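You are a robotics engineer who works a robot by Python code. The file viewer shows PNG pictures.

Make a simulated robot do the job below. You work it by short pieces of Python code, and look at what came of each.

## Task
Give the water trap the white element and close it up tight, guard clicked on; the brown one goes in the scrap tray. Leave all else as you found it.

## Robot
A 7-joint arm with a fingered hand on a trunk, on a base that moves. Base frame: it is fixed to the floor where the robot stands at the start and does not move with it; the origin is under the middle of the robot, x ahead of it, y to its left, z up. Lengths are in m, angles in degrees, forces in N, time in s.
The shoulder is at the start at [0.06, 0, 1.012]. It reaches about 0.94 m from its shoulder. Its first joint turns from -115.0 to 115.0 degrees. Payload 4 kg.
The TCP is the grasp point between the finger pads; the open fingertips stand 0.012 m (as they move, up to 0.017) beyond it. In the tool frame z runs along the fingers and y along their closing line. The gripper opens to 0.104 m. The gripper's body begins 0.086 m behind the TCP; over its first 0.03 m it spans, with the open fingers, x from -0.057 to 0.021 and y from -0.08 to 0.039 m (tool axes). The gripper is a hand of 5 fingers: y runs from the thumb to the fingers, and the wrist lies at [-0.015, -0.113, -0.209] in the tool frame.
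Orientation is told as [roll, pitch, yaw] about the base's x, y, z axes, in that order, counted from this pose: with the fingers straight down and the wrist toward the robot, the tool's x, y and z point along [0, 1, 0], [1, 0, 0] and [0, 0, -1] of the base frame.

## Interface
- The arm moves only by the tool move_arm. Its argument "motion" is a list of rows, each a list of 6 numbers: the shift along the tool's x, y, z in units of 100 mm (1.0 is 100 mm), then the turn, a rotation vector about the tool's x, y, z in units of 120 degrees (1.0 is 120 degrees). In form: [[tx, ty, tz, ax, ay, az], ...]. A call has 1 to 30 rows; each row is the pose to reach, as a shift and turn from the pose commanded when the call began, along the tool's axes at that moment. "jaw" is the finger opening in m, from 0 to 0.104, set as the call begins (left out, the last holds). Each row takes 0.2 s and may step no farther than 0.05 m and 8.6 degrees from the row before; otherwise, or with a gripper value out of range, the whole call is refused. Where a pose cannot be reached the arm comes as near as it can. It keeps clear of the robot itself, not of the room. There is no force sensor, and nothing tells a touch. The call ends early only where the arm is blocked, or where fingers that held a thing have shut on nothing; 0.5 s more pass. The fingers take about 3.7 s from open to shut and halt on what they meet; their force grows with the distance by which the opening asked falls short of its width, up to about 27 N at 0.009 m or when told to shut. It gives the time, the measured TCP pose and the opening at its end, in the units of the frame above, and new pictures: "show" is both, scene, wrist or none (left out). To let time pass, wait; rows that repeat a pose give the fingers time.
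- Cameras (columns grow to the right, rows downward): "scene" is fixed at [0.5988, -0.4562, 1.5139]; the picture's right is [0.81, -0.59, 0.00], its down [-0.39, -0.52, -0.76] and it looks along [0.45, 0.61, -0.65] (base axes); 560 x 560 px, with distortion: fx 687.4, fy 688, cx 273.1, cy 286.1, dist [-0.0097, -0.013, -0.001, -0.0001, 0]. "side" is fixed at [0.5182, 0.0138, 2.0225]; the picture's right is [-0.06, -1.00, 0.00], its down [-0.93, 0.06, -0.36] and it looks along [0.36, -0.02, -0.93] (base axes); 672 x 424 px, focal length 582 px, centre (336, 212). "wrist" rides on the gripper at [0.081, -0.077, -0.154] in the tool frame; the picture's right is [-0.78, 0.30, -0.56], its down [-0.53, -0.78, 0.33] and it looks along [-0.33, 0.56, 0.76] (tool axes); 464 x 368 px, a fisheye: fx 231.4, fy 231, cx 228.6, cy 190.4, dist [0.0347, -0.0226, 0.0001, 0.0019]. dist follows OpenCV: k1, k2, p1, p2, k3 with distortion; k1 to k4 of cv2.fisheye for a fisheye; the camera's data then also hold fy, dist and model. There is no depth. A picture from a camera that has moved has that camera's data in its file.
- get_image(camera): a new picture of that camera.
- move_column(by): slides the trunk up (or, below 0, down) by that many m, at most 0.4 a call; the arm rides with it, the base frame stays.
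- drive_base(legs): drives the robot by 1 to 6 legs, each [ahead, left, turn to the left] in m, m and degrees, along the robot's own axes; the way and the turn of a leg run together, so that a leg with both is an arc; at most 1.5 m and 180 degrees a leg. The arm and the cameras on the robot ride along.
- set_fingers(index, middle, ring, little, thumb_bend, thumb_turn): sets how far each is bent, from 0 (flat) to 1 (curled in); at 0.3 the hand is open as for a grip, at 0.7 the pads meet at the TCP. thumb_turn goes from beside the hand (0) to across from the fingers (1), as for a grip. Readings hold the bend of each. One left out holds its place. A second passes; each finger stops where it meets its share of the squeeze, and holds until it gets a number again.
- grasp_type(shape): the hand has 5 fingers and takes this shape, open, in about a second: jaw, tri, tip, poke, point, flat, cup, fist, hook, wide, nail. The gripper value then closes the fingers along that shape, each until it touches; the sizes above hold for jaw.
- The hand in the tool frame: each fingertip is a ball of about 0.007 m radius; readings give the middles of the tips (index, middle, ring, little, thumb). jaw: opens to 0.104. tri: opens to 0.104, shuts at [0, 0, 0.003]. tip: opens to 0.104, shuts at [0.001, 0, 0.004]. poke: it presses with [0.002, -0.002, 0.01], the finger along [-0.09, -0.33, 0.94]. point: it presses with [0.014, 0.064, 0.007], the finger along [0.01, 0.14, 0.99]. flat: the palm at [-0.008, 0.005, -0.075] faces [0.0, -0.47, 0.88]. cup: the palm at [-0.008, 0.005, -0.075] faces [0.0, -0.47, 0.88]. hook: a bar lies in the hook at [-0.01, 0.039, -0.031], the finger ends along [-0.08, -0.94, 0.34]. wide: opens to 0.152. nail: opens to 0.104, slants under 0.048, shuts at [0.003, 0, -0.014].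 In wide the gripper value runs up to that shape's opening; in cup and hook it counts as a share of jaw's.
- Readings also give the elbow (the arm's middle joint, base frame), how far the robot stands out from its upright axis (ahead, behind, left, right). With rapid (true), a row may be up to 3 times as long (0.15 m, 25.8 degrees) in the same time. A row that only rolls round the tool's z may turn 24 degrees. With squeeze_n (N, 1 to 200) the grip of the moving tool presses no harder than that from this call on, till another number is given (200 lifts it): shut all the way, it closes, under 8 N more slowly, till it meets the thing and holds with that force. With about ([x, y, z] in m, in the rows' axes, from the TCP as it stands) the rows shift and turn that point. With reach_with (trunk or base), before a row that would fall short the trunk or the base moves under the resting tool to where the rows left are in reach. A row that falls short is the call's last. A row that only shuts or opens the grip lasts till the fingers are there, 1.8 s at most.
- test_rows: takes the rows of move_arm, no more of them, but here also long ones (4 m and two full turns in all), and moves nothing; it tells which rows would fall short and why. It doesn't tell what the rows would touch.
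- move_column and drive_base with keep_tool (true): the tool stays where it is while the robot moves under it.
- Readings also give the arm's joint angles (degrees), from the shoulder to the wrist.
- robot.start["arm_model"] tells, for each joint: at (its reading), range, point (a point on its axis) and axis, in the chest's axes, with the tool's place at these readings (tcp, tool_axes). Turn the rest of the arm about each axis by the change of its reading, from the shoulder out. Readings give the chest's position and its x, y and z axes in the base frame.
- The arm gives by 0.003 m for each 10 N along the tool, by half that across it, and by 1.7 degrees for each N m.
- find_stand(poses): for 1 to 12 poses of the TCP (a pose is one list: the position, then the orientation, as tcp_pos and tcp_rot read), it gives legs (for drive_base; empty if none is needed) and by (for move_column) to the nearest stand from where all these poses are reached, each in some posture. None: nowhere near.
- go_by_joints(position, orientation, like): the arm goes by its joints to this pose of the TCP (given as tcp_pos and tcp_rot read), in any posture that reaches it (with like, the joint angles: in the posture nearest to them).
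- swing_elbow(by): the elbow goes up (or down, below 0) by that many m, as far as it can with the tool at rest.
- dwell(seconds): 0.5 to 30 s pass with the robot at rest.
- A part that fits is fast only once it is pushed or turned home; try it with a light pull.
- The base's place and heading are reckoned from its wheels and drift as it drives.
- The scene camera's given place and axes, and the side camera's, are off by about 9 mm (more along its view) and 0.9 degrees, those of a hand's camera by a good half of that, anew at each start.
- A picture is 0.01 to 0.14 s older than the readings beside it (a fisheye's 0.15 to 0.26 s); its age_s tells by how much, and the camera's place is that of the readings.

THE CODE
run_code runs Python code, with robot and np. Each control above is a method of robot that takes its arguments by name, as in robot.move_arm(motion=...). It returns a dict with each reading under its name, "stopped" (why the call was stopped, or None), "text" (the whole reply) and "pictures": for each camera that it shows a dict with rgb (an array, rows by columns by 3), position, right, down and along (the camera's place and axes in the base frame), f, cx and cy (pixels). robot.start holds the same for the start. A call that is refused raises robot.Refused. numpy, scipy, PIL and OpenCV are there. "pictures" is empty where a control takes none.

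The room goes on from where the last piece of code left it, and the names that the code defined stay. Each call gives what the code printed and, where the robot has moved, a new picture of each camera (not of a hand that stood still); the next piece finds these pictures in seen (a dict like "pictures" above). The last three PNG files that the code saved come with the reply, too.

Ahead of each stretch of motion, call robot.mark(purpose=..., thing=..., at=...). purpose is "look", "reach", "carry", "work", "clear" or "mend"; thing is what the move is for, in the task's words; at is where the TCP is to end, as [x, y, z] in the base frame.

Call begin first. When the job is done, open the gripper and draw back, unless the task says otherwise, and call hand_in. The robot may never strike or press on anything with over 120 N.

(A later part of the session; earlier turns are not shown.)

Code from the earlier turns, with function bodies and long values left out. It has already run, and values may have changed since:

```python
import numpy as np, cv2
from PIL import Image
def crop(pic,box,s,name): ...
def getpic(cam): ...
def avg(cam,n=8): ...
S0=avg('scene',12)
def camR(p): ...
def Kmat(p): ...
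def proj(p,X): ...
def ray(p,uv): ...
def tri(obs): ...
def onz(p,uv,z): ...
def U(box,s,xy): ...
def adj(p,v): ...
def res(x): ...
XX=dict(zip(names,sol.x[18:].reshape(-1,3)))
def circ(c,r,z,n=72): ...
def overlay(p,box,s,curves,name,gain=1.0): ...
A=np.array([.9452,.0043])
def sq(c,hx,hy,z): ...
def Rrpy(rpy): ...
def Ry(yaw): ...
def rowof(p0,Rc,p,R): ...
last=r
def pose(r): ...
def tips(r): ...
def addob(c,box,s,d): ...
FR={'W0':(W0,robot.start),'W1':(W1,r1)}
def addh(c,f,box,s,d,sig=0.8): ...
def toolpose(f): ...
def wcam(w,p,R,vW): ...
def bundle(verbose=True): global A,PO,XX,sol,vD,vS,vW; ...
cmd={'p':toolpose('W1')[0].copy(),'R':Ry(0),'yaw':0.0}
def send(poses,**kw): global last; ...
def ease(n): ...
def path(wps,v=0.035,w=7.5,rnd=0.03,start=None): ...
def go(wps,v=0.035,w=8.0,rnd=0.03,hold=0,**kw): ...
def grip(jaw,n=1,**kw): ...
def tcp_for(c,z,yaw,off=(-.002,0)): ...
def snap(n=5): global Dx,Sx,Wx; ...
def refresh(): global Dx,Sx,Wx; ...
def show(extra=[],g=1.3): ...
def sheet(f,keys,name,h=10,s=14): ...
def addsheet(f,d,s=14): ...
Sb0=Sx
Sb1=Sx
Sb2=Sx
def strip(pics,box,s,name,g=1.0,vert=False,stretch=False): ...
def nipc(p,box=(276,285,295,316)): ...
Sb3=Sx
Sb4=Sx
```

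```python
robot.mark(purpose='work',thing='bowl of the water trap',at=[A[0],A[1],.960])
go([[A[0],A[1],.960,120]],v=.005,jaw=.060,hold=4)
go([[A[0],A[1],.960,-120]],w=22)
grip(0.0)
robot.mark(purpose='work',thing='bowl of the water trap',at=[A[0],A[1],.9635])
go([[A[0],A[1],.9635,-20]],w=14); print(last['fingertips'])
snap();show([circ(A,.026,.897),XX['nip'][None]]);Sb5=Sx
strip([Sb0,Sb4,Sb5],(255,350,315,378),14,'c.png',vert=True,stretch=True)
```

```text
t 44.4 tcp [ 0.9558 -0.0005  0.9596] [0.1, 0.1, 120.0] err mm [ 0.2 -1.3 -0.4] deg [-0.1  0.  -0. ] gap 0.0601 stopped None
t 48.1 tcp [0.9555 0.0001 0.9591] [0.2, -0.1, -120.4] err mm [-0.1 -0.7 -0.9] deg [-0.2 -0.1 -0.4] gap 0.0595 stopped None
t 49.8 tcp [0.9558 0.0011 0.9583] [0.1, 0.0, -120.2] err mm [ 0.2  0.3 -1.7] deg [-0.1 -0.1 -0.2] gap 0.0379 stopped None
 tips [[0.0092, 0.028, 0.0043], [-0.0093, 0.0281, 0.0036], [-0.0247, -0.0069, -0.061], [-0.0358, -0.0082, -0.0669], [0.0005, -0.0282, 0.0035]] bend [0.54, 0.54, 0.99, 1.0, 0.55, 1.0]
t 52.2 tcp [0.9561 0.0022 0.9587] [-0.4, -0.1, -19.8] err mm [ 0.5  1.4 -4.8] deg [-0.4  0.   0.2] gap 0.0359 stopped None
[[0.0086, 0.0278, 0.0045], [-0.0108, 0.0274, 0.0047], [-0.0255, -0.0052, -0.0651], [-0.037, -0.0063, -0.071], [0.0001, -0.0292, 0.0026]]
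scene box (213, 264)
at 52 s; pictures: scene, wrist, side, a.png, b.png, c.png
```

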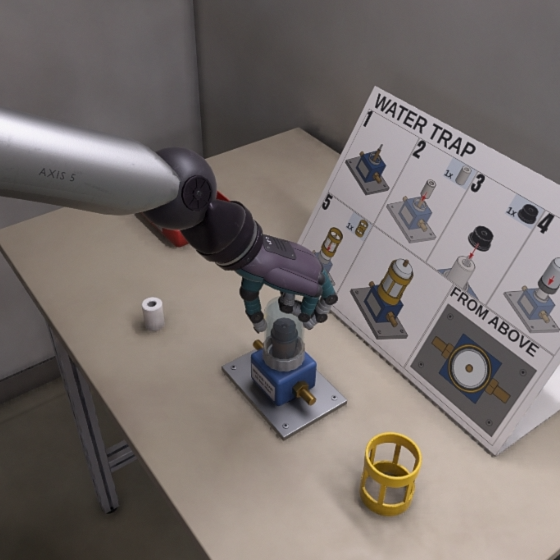

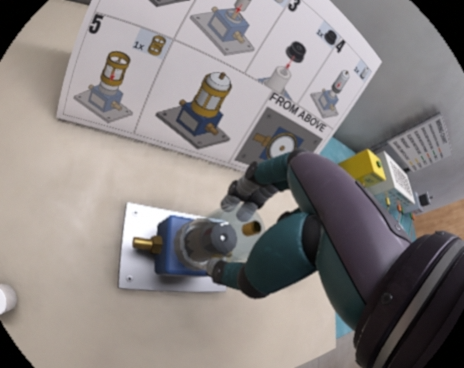

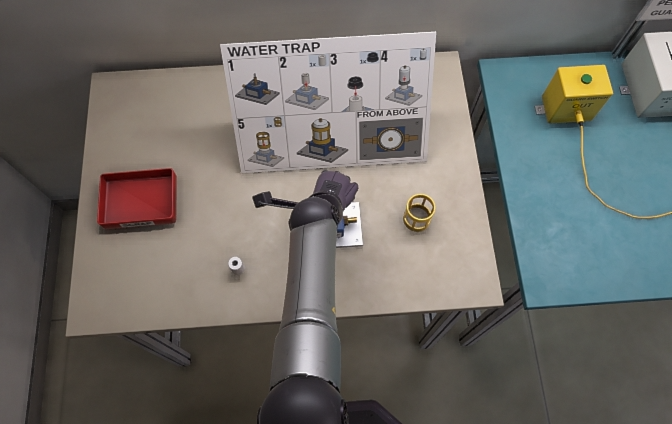

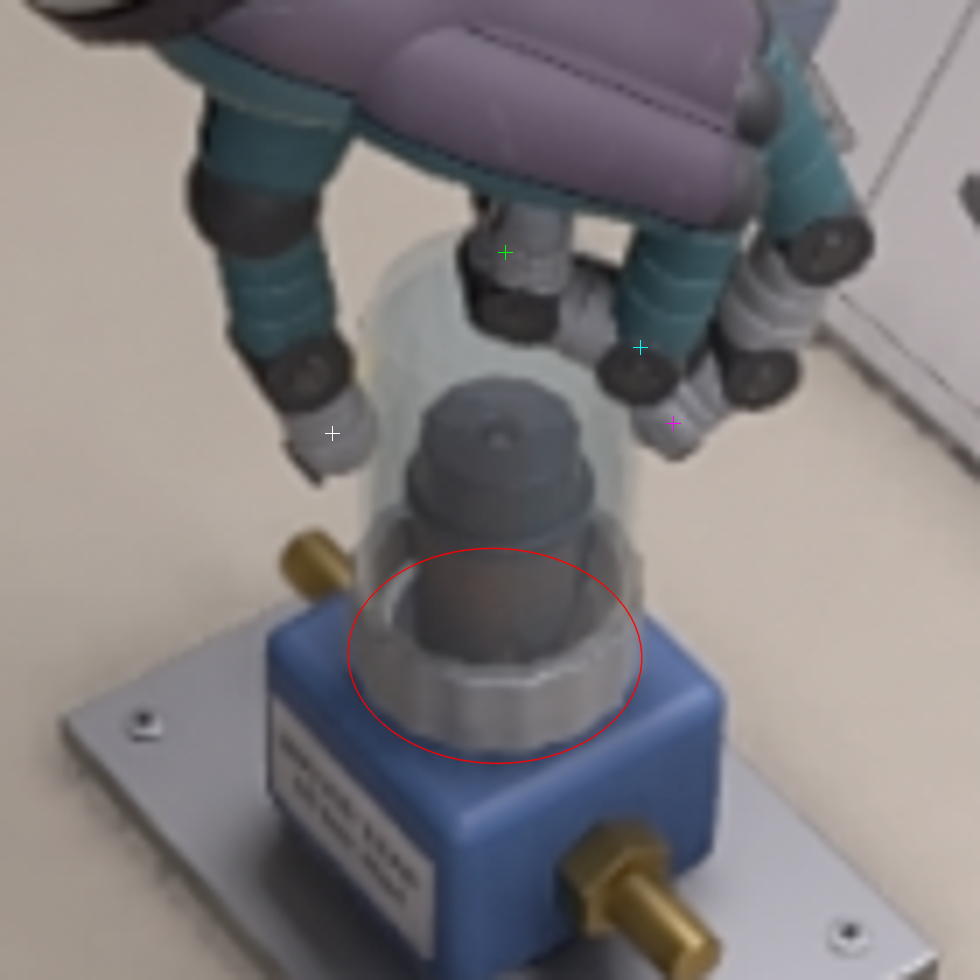

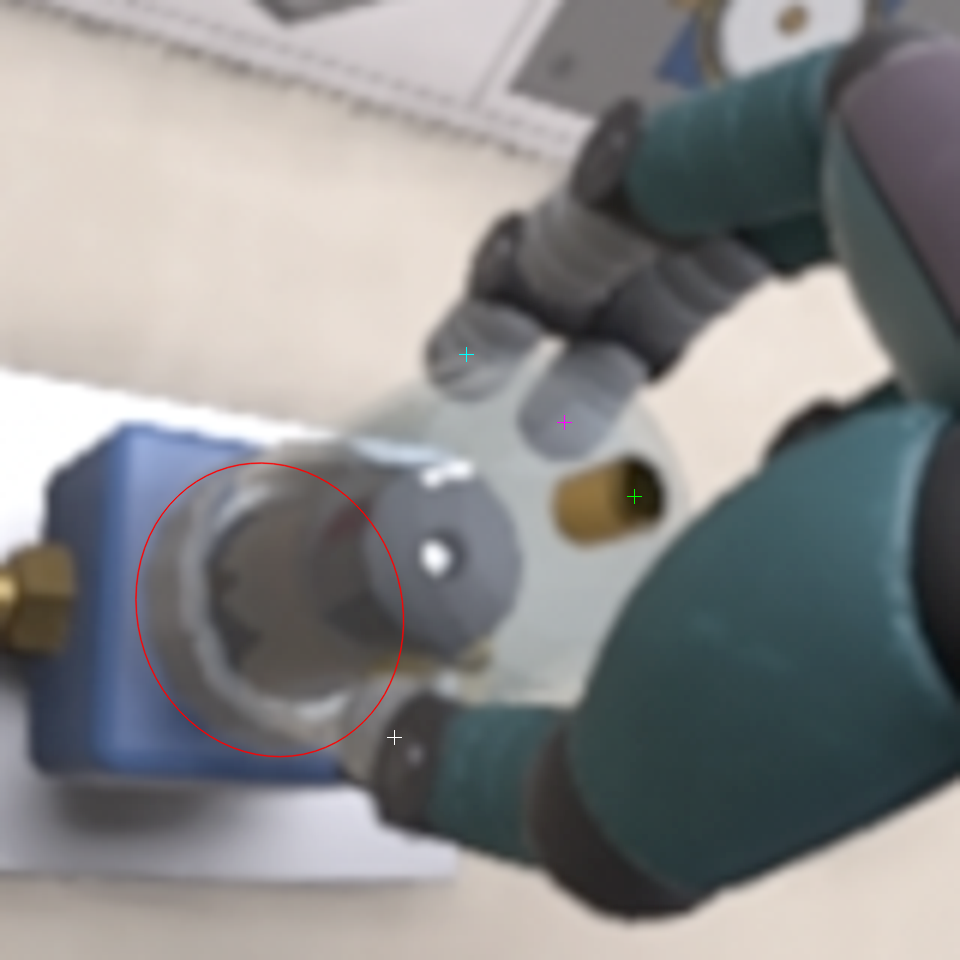

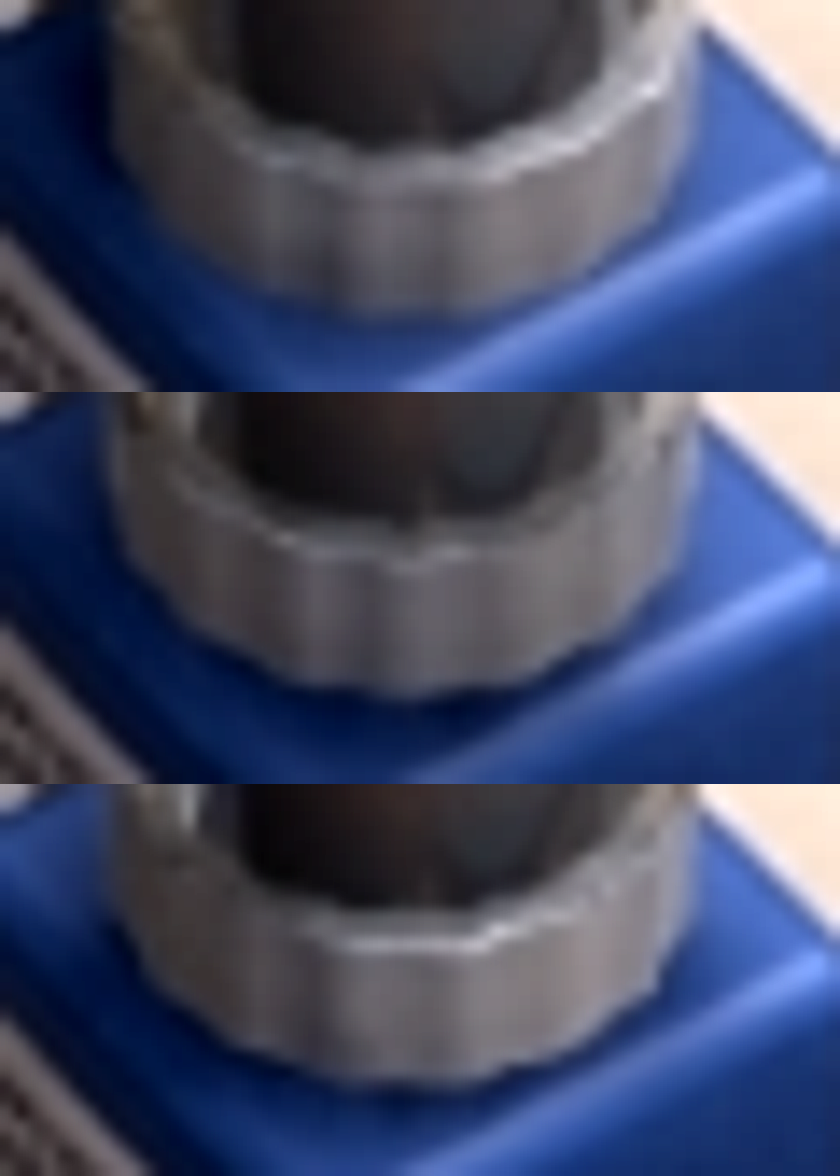

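```python
robot.mark(purpose='work',thing='bowl of the water trap',at=[A[0],A[1],.964])
go([[A[0],A[1],.964,130]],w=14); print(last['fingertips'],last['joint angles'])
snap();Sb6=Sx
strip([Sb0,Sb5,Sb6],(255,350,315,378),14,'a.png',vert=True,stretch=True)
strip([S0,Sb2,Sb4,Sb6],(273,290,297,318),14,'b.png')
```

```text
t 55.4 tcp [ 0.9563 -0.001   0.9599] [-0.2, -0.1, 129.7] err mm [ 0.7 -1.8 -4.1] deg [ 0.2 -0.1 -0.3] gap 0.0353 stopped None
[[0.0093, 0.0269, 0.0039], [-0.007, 0.0277, 0.0051], [-0.0246, -0.0044, -0.066], [-0.037, -0.0063, -0.071], [0.0003, -0.0272, 0.0031]] [21.6, 52.7, 32.9, 51.8, 4.3, 103.0, -124.8]
at 55 s; pictures: scene, wrist, side, a.png, b.png
```

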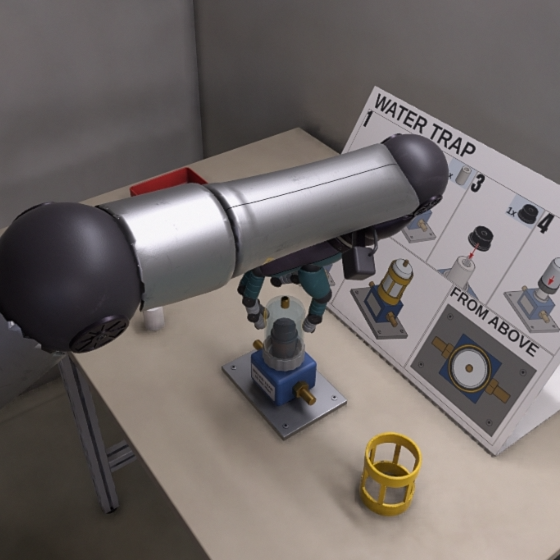

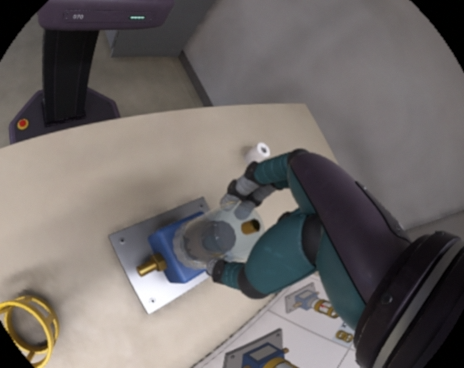

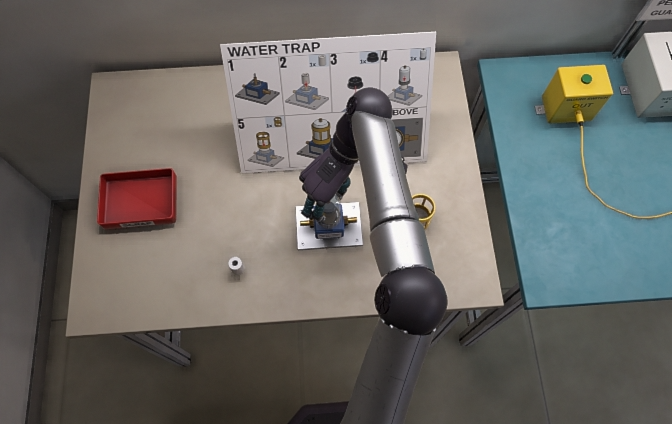

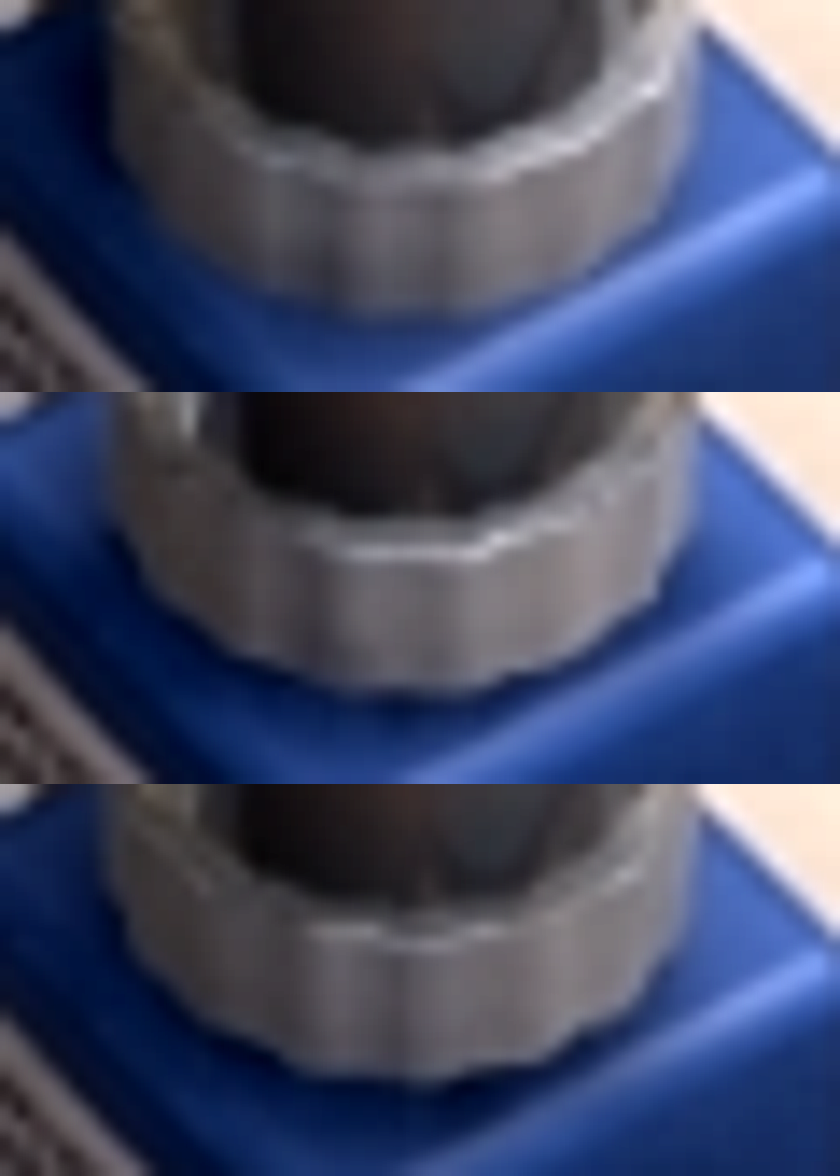

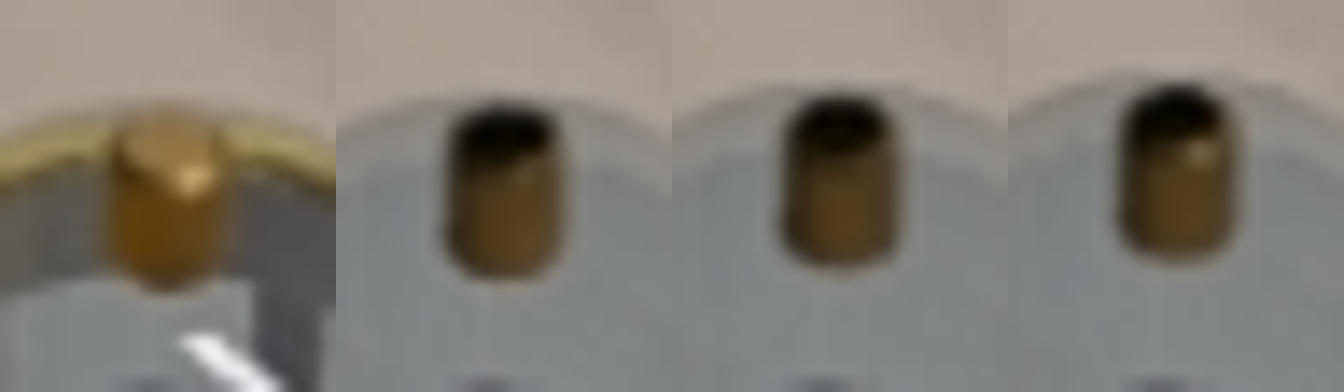

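```python
robot.mark(purpose='work',thing='bowl of the water trap',at=[A[0],A[1],.9615])
go([[A[0],A[1],.9615,130]],v=.005,jaw=.060,hold=4)
go([[A[0],A[1],.9615,-125]],w=22)
grip(0.0)
robot.mark(purpose='work',thing='bowl of the water trap',at=[A[0],A[1],.965])
go([[A[0],A[1],.965,-10]],w=14); print(last['fingertips'])
snap();Sb7=Sx
strip([Sb0,Sb6,Sb7],(255,350,315,378),14,'c.png',vert=True,stretch=True)
```

```text
t 57.0 tcp [ 0.956  -0.0006  0.9606] [0.1, -0.2, 129.7] err mm [ 0.4 -1.4 -0.9] deg [ 0.1  0.2 -0.3] gap 0.0603 stopped None
t 60.8 tcp [0.9559 0.0011 0.9609] [-0.1, 0.0, -125.0] err mm [ 0.3  0.3 -0.6] deg [ 0.1  0.1 -0. ] gap 0.0603 stopped None
t 62.4 tcp [0.957  0.0003 0.9618] [0.0, 0.0, -125.0] err mm [ 1.4 -0.5  0.3] deg [0. 0. 0.] gap 0.0384 stopped None
 tips [[0.0094, 0.0262, 0.0037], [-0.009, 0.0286, 0.0041], [-0.0237, -0.0069, -0.0617], [-0.0365, -0.0073, -0.0669], [-0.0003, -0.0272, 0.0031]] bend [0.54, 0.54, 0.99, 1.0, 0.55, 1.0]
t 65.2 tcp [0.9551 0.0013 0.9624] [-0.4, -0.2, -9.8] err mm [-0.5  0.5 -2.6] deg [-0.4 -0.1  0.2] gap 0.0368 stopped None
[[0.0094, 0.0262, 0.0037], [-0.009, 0.0286, 0.0041], [-0.0246, -0.0033, -0.0646], [-0.0372, -0.006, -0.0699], [0.0004, -0.0291, 0.0025]]
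at 65 s; pictures: scene, wrist, side, c.png
```

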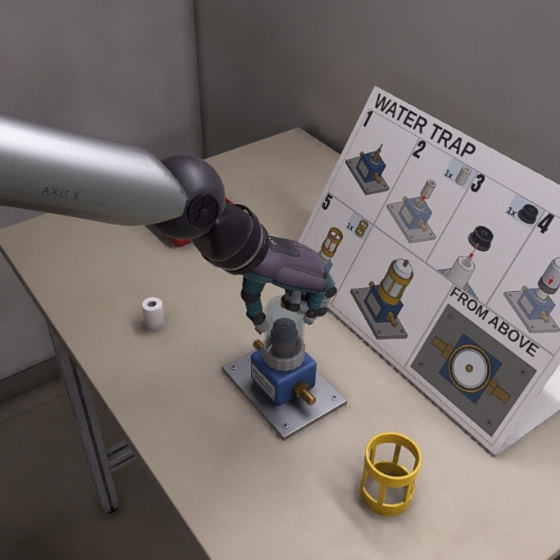

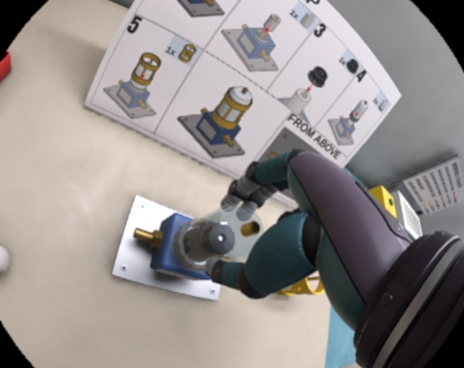

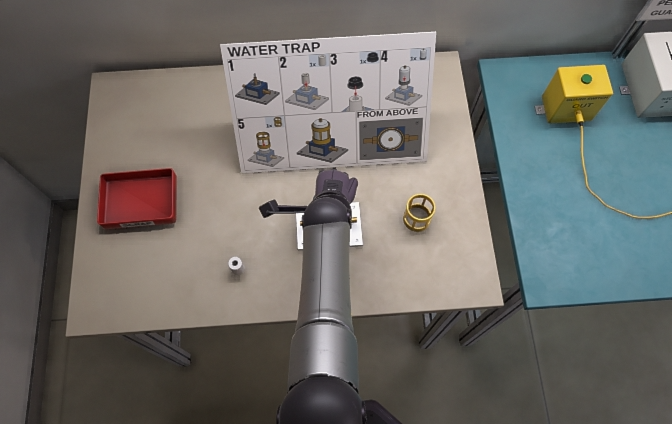

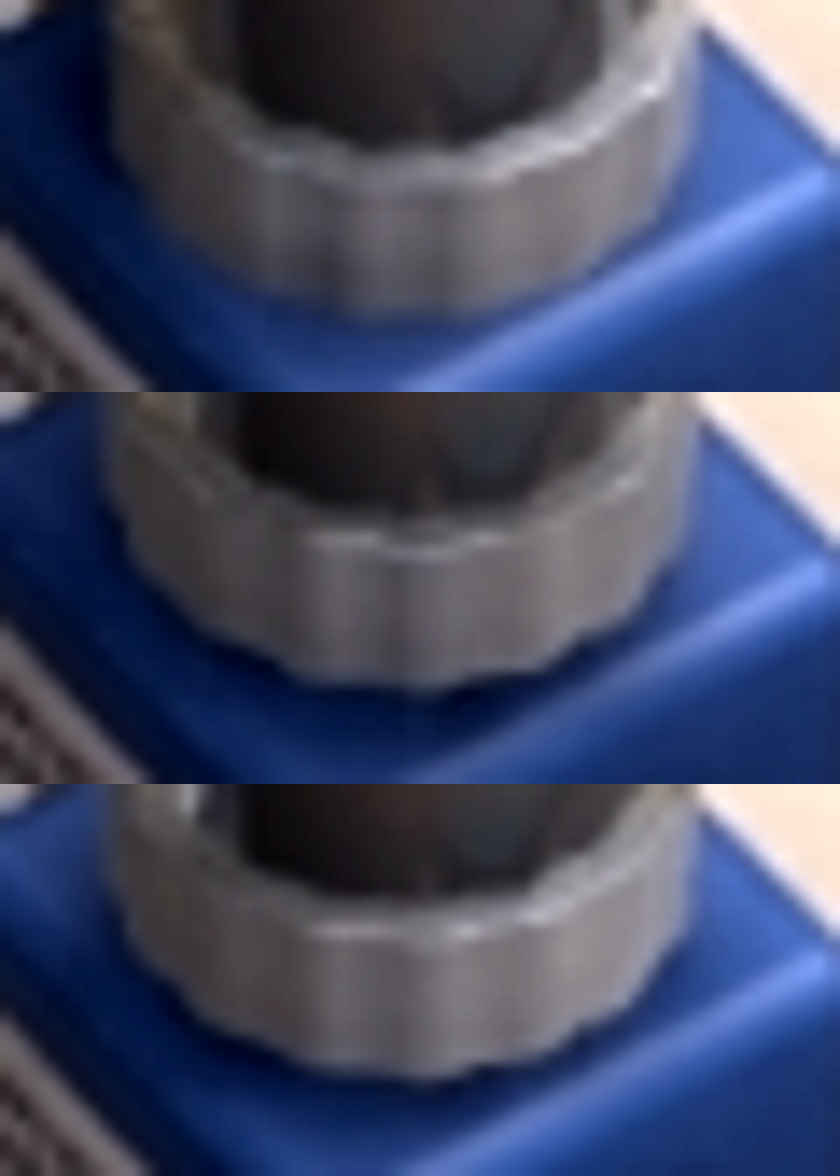

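```python
robot.mark(purpose='work',thing='bowl of the water trap',at=[A[0],A[1],.9658])
go([[A[0],A[1],.9658,130]],w=14); print(last['fingertips'],last['joint angles'])
snap();Sb8=Sx
strip([Sb6,Sb7,Sb8],(255,350,315,378),14,'a.png',vert=True,stretch=True)
strip([S0,Sb2,Sb4,Sb6,Sb8],(273,290,297,318),12,'b.png')
```

```text
t 68.1 tcp [0.9542 0.0002 0.9626] [-0.2, -0.1, 129.9] err mm [-1.4 -0.6 -3.2] deg [ 0.2 -0.1 -0.1] gap 0.0367 stopped None
[[0.0093, 0.0277, 0.004], [-0.0094, 0.0297, 0.005], [-0.0246, -0.0033, -0.0646], [-0.0372, -0.006, -0.0699], [-0.0005, -0.0283, 0.0036]] [21.8, 52.5, 33.0, 51.9, 4.3, 103.1, -124.8]
at 68 s; pictures: scene, wrist, side, a.png, b.png
```

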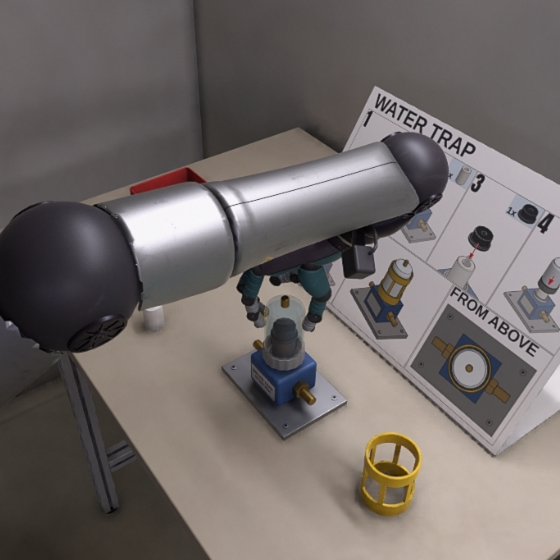

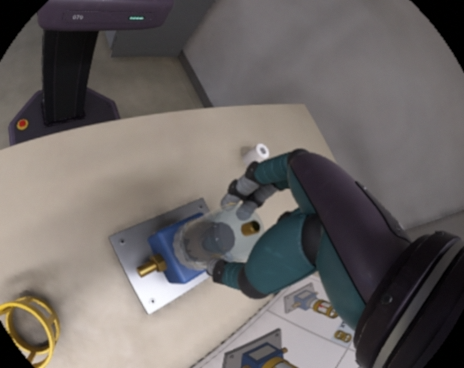

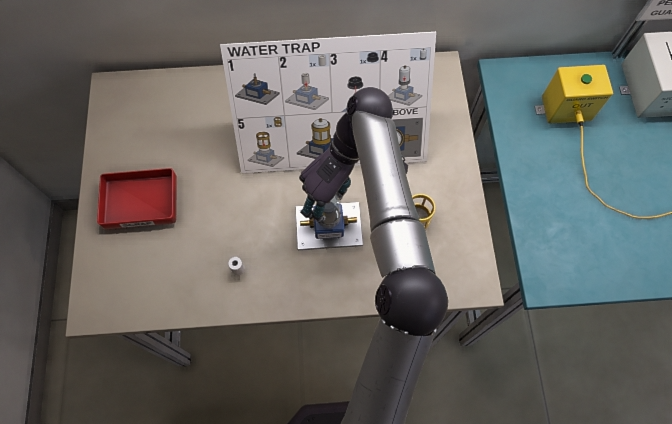

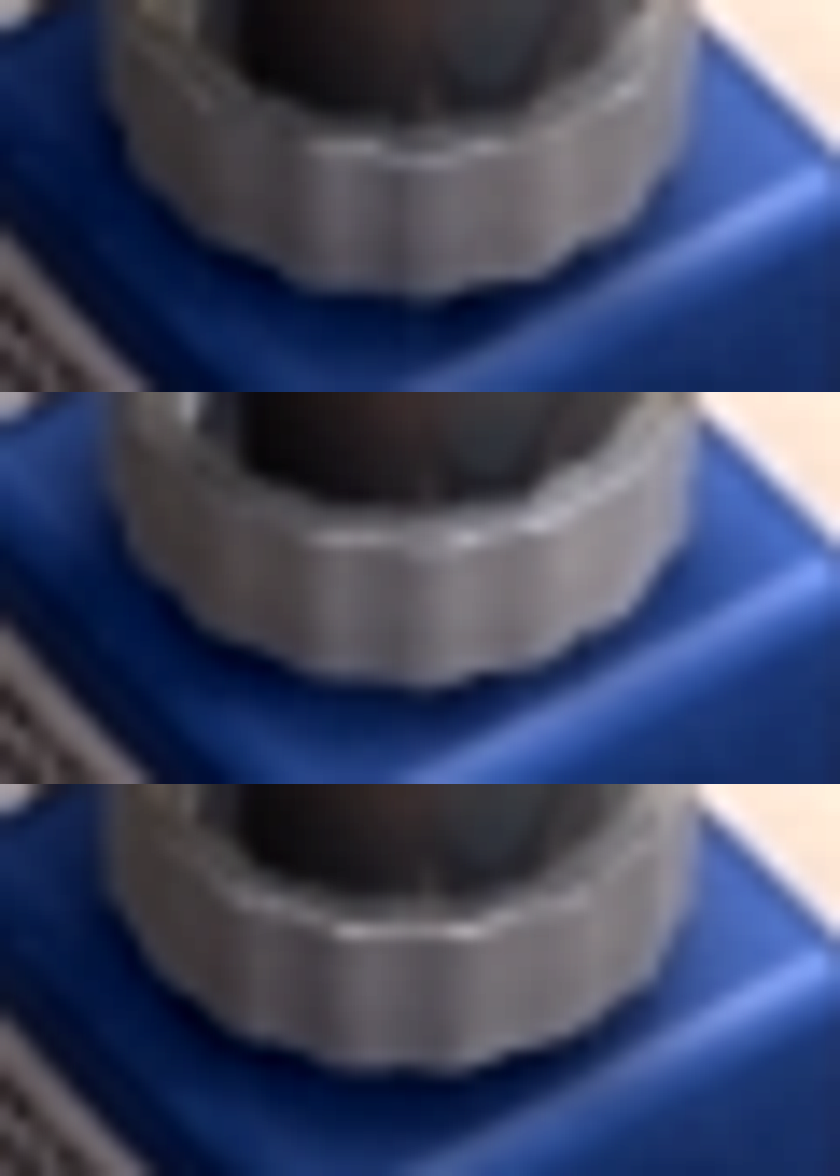

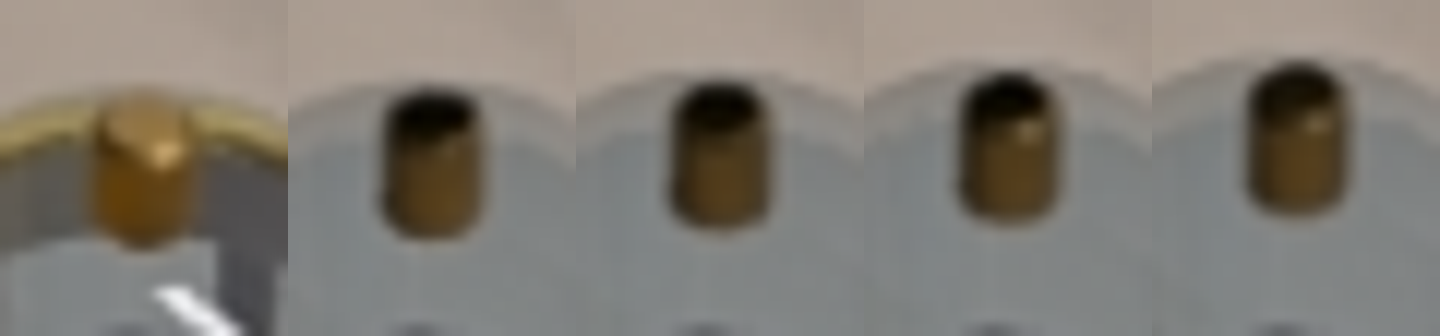

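```python
robot.mark(purpose='work',thing='bowl of the water trap',at=[A[0],A[1],.9625])
go([[A[0],A[1],.9625,130]],v=.005,jaw=.060,hold=4)
go([[A[0],A[1],.9625,-125]],w=22)
grip(0.0)
robot.mark(purpose='work',thing='bowl of the water trap',at=[A[0],A[1],.966])
go([[A[0],A[1],.966,-10]],w=14); print(last['fingertips'])
snap();Sb9=Sx
strip([Sb7,Sb8,Sb9],(255,348,315,376),14,'c.png',vert=True,stretch=True)
```

```text
t 69.6 tcp [0.957  0.0001 0.9623] [0.2, 0.0, 130.0] err mm [ 1.4 -0.7 -0.2] deg [-0.1  0.2 -0. ] gap 0.0611 stopped None
t 73.4 tcp [0.9557 0.0002 0.9621] [-0.1, 0.0, -125.2] err mm [ 0.1 -0.6 -0.4] deg [ 0.1  0.1 -0.2] gap 0.0605 stopped None
t 75.2 tcp [0.9554 0.0004 0.9623] [-0.2, -0.1, -125.1] err mm [-0.2 -0.4 -0.2] deg [ 0.   0.2 -0.1] gap 0.0381 stopped None
 tips [[0.0095, 0.0265, 0.0042], [-0.0088, 0.027, 0.0041], [-0.0249, -0.0071, -0.0613], [-0.036, -0.0081, -0.0676], [0.0007, -0.0295, 0.0032]] bend [0.55, 0.55, 0.99, 1.0, 0.55, 1.0]
t 78.1 tcp [0.9556 0.     0.9643] [0.0, 0.1, -10.1] err mm [-0.  -0.8 -1.7] deg [ 0.   0.1 -0.1] gap 0.0369 stopped None
[[0.0095, 0.0265, 0.0042], [-0.0088, 0.027, 0.0041], [-0.0251, -0.0039, -0.0662], [-0.0363, -0.0049, -0.0707], [0.0004, -0.0288, 0.0037]]
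at 78 s; pictures: scene, wrist, side, c.png
```

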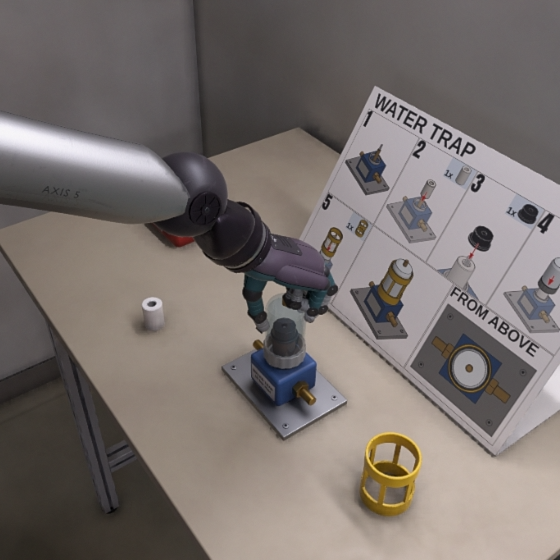

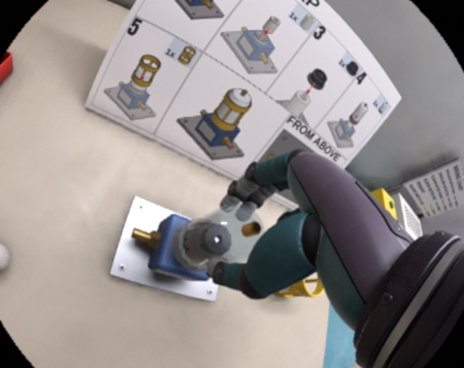

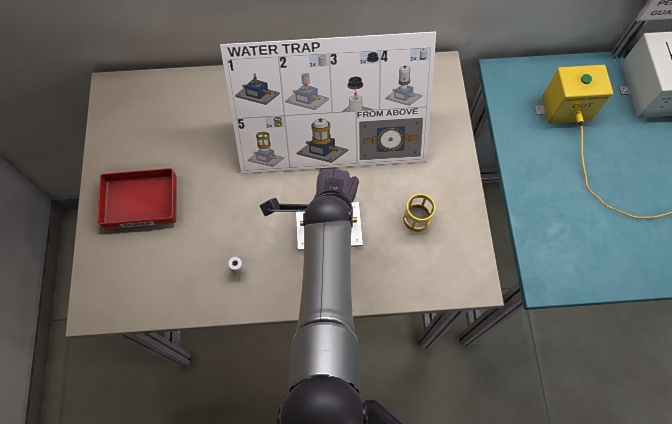

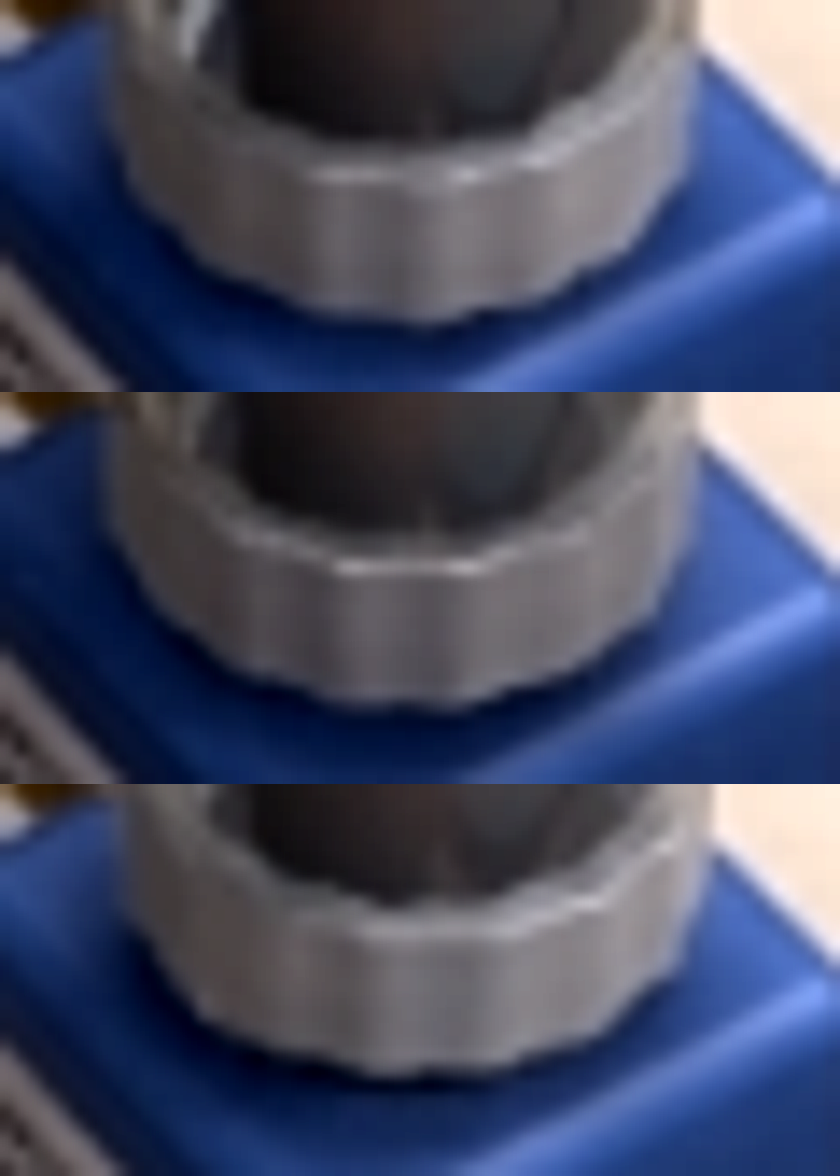

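```python
PB=np.array([.855,-.135])
robot.mark(purpose='carry',thing='bowl of the water trap',at=[PB[0],PB[1],.905])
go([[A[0]-.0005,A[1]+.0004,.976,-10]],v=.005)
if last['tcp_pos'][2]>.973:
    go([[A[0],A[1],1.015,-10],[A[0],A[1],1.055,-12],[PB[0],PB[1],1.035,-37],[PB[0],PB[1],.914,-37]],v=.025,rnd=.035)
    go([[PB[0],PB[1],.905,-37]],v=.004)
snap();show([circ(PB,.026,.844),np.array([[PB[0],PB[1],.939]])])
crop(Dx,(285,180,375,260),11,'c.png')
```

```text
t 79.3 tcp [ 0.9559 -0.0005  0.9766] [0.1, 0.1, -10.2] err mm [ 0.8 -1.7  0.6] deg [ 0.1  0.1 -0.2] gap 0.0375 stopped None
t 83.4 tcp [ 0.8558 -0.1358  0.9126] [-0.1, -0.1, -37.0] err mm [ 0.8 -0.8 -1.4] deg [-0.1 -0.  -0. ] gap 0.0377 stopped None
t 84.3 tcp [ 0.8561 -0.1361  0.9057] [-0.1, 0.0, -36.8] err mm [ 1.1 -1.1  0.7] deg [-0.1  0.1  0.2] gap 0.0377 stopped None
scene box (213, 414)
at 84 s; pictures: scene, wrist, side, a.png, b.png, c.png
```

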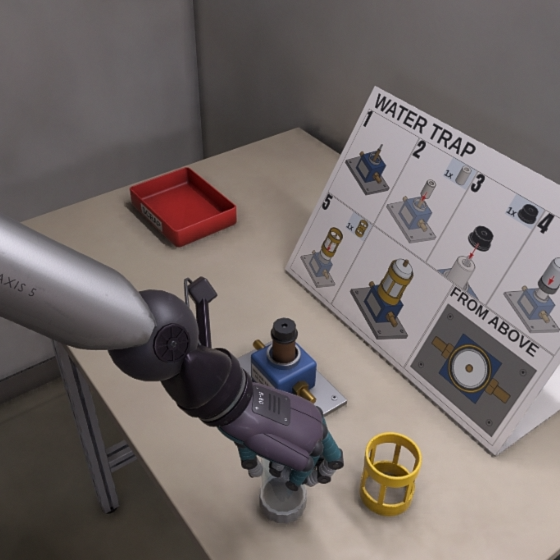

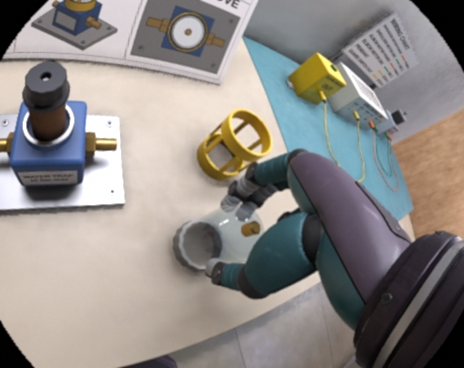

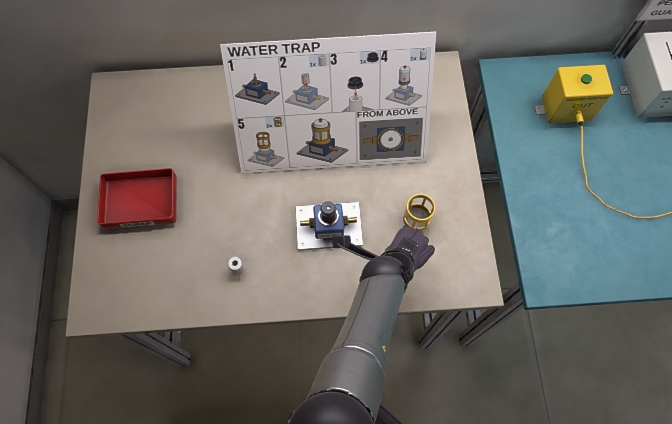

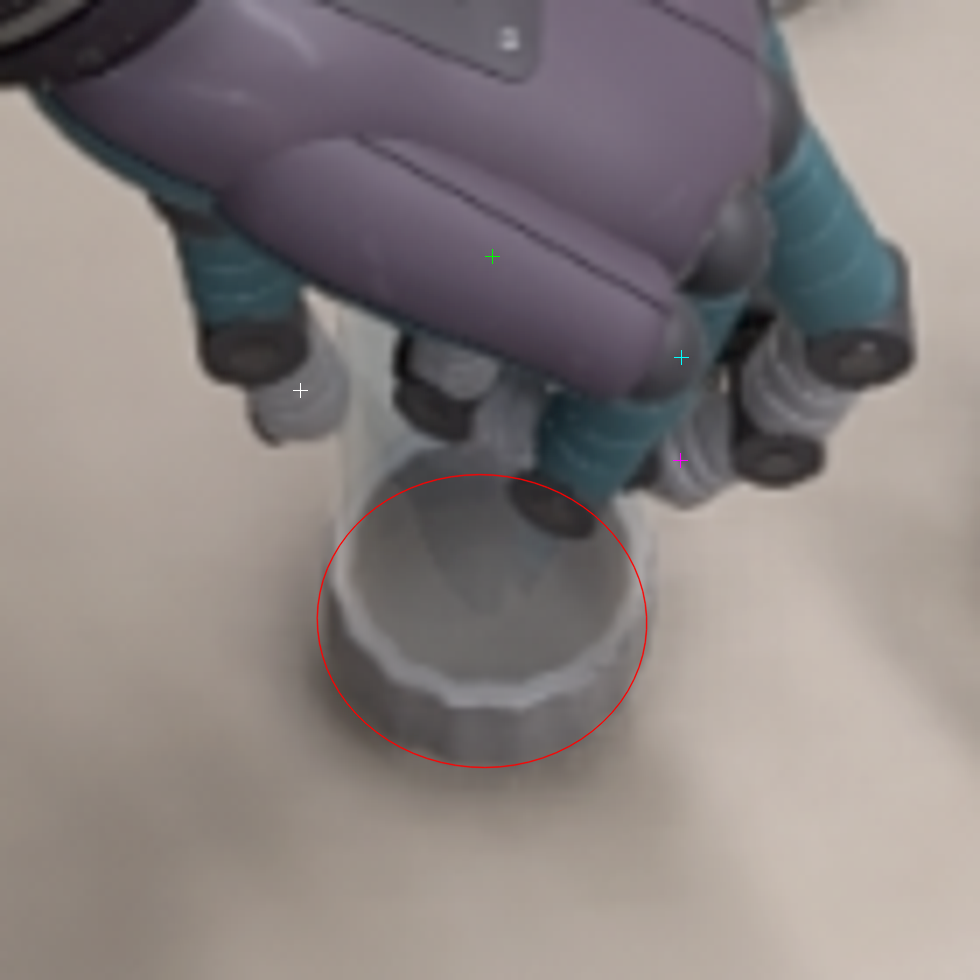

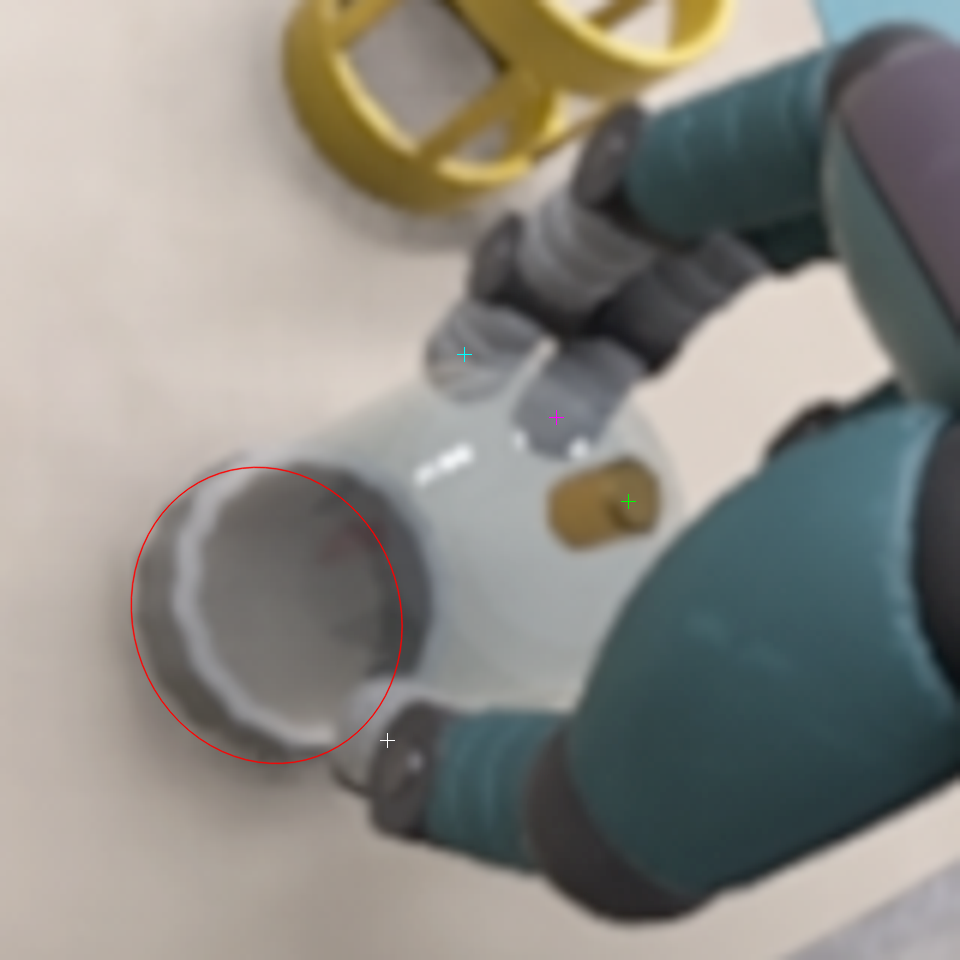

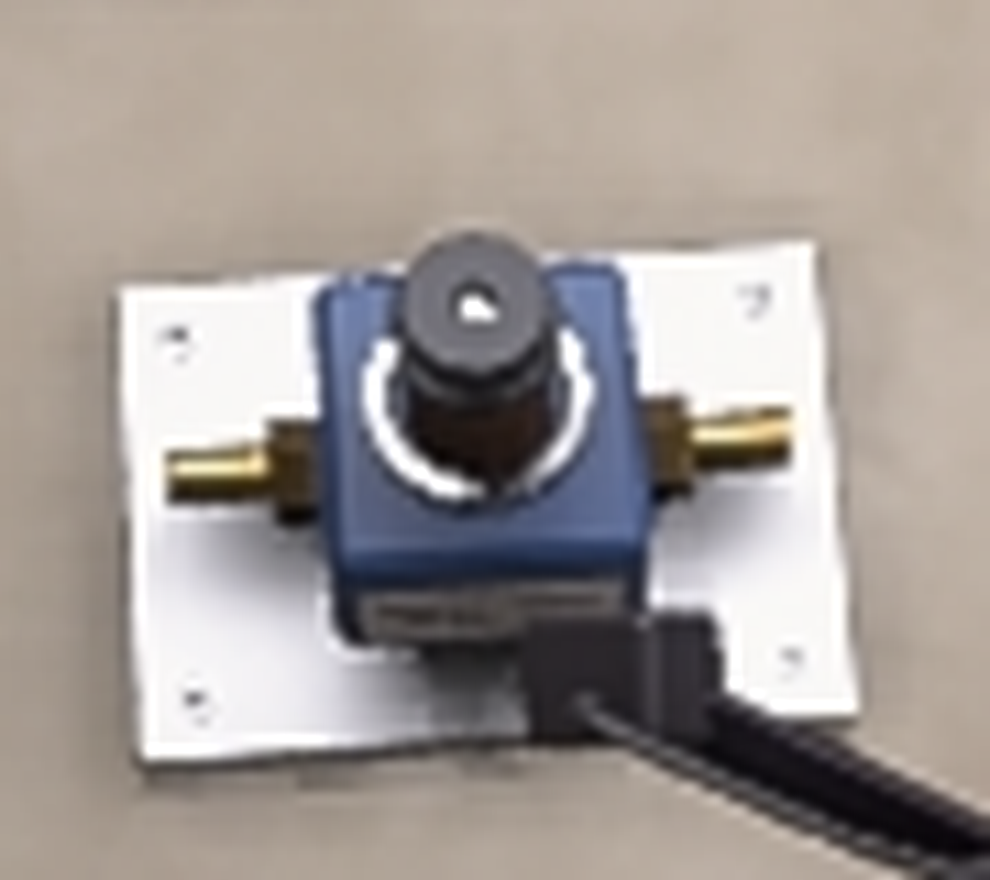

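```python
robot.mark(purpose='clear',thing='bowl of the water trap',at=[PB[0],PB[1],.905])
Sh=Sx
grip(.066); cmdB=(cmd['p'].copy(),cmd['yaw'])
FR['W6']=snap(10); Wbp=Wx; Sn0=Sx
cv=[circ(A,.0135,.9515),circ(A,.016,.939),circ(A,.021,.905),circ(A,.021,.8975)]
overlay(Sx,(255,305,315,380),13,cv,'a.png',1.6)
overlay(Wx,(5,50,95,160),9,cv,'b.png',1.6)
strip([Sh,Sx],(250,460,320,530),8,'c.png',1.3)
```

```text
t 85.8 tcp [ 0.856  -0.1361  0.9059] [-0.1, 0.0, -37.0] err mm [ 1.  -1.1  0.9] deg [-0.1  0.1 -0. ] gap 0.0675 stopped None
 tips [[0.0085, 0.0402, 0.0042], [-0.0093, 0.0394, 0.0039], [-0.0251, -0.0085, -0.0558], [-0.0357, -0.0078, -0.0622], [-0.0003, -0.0416, 0.003]] bend [0.45, 0.44, 0.95, 0.96, 0.44, 0.99]
at 86 s; pictures: scene, wrist, side, a.png, b.png, c.png
```

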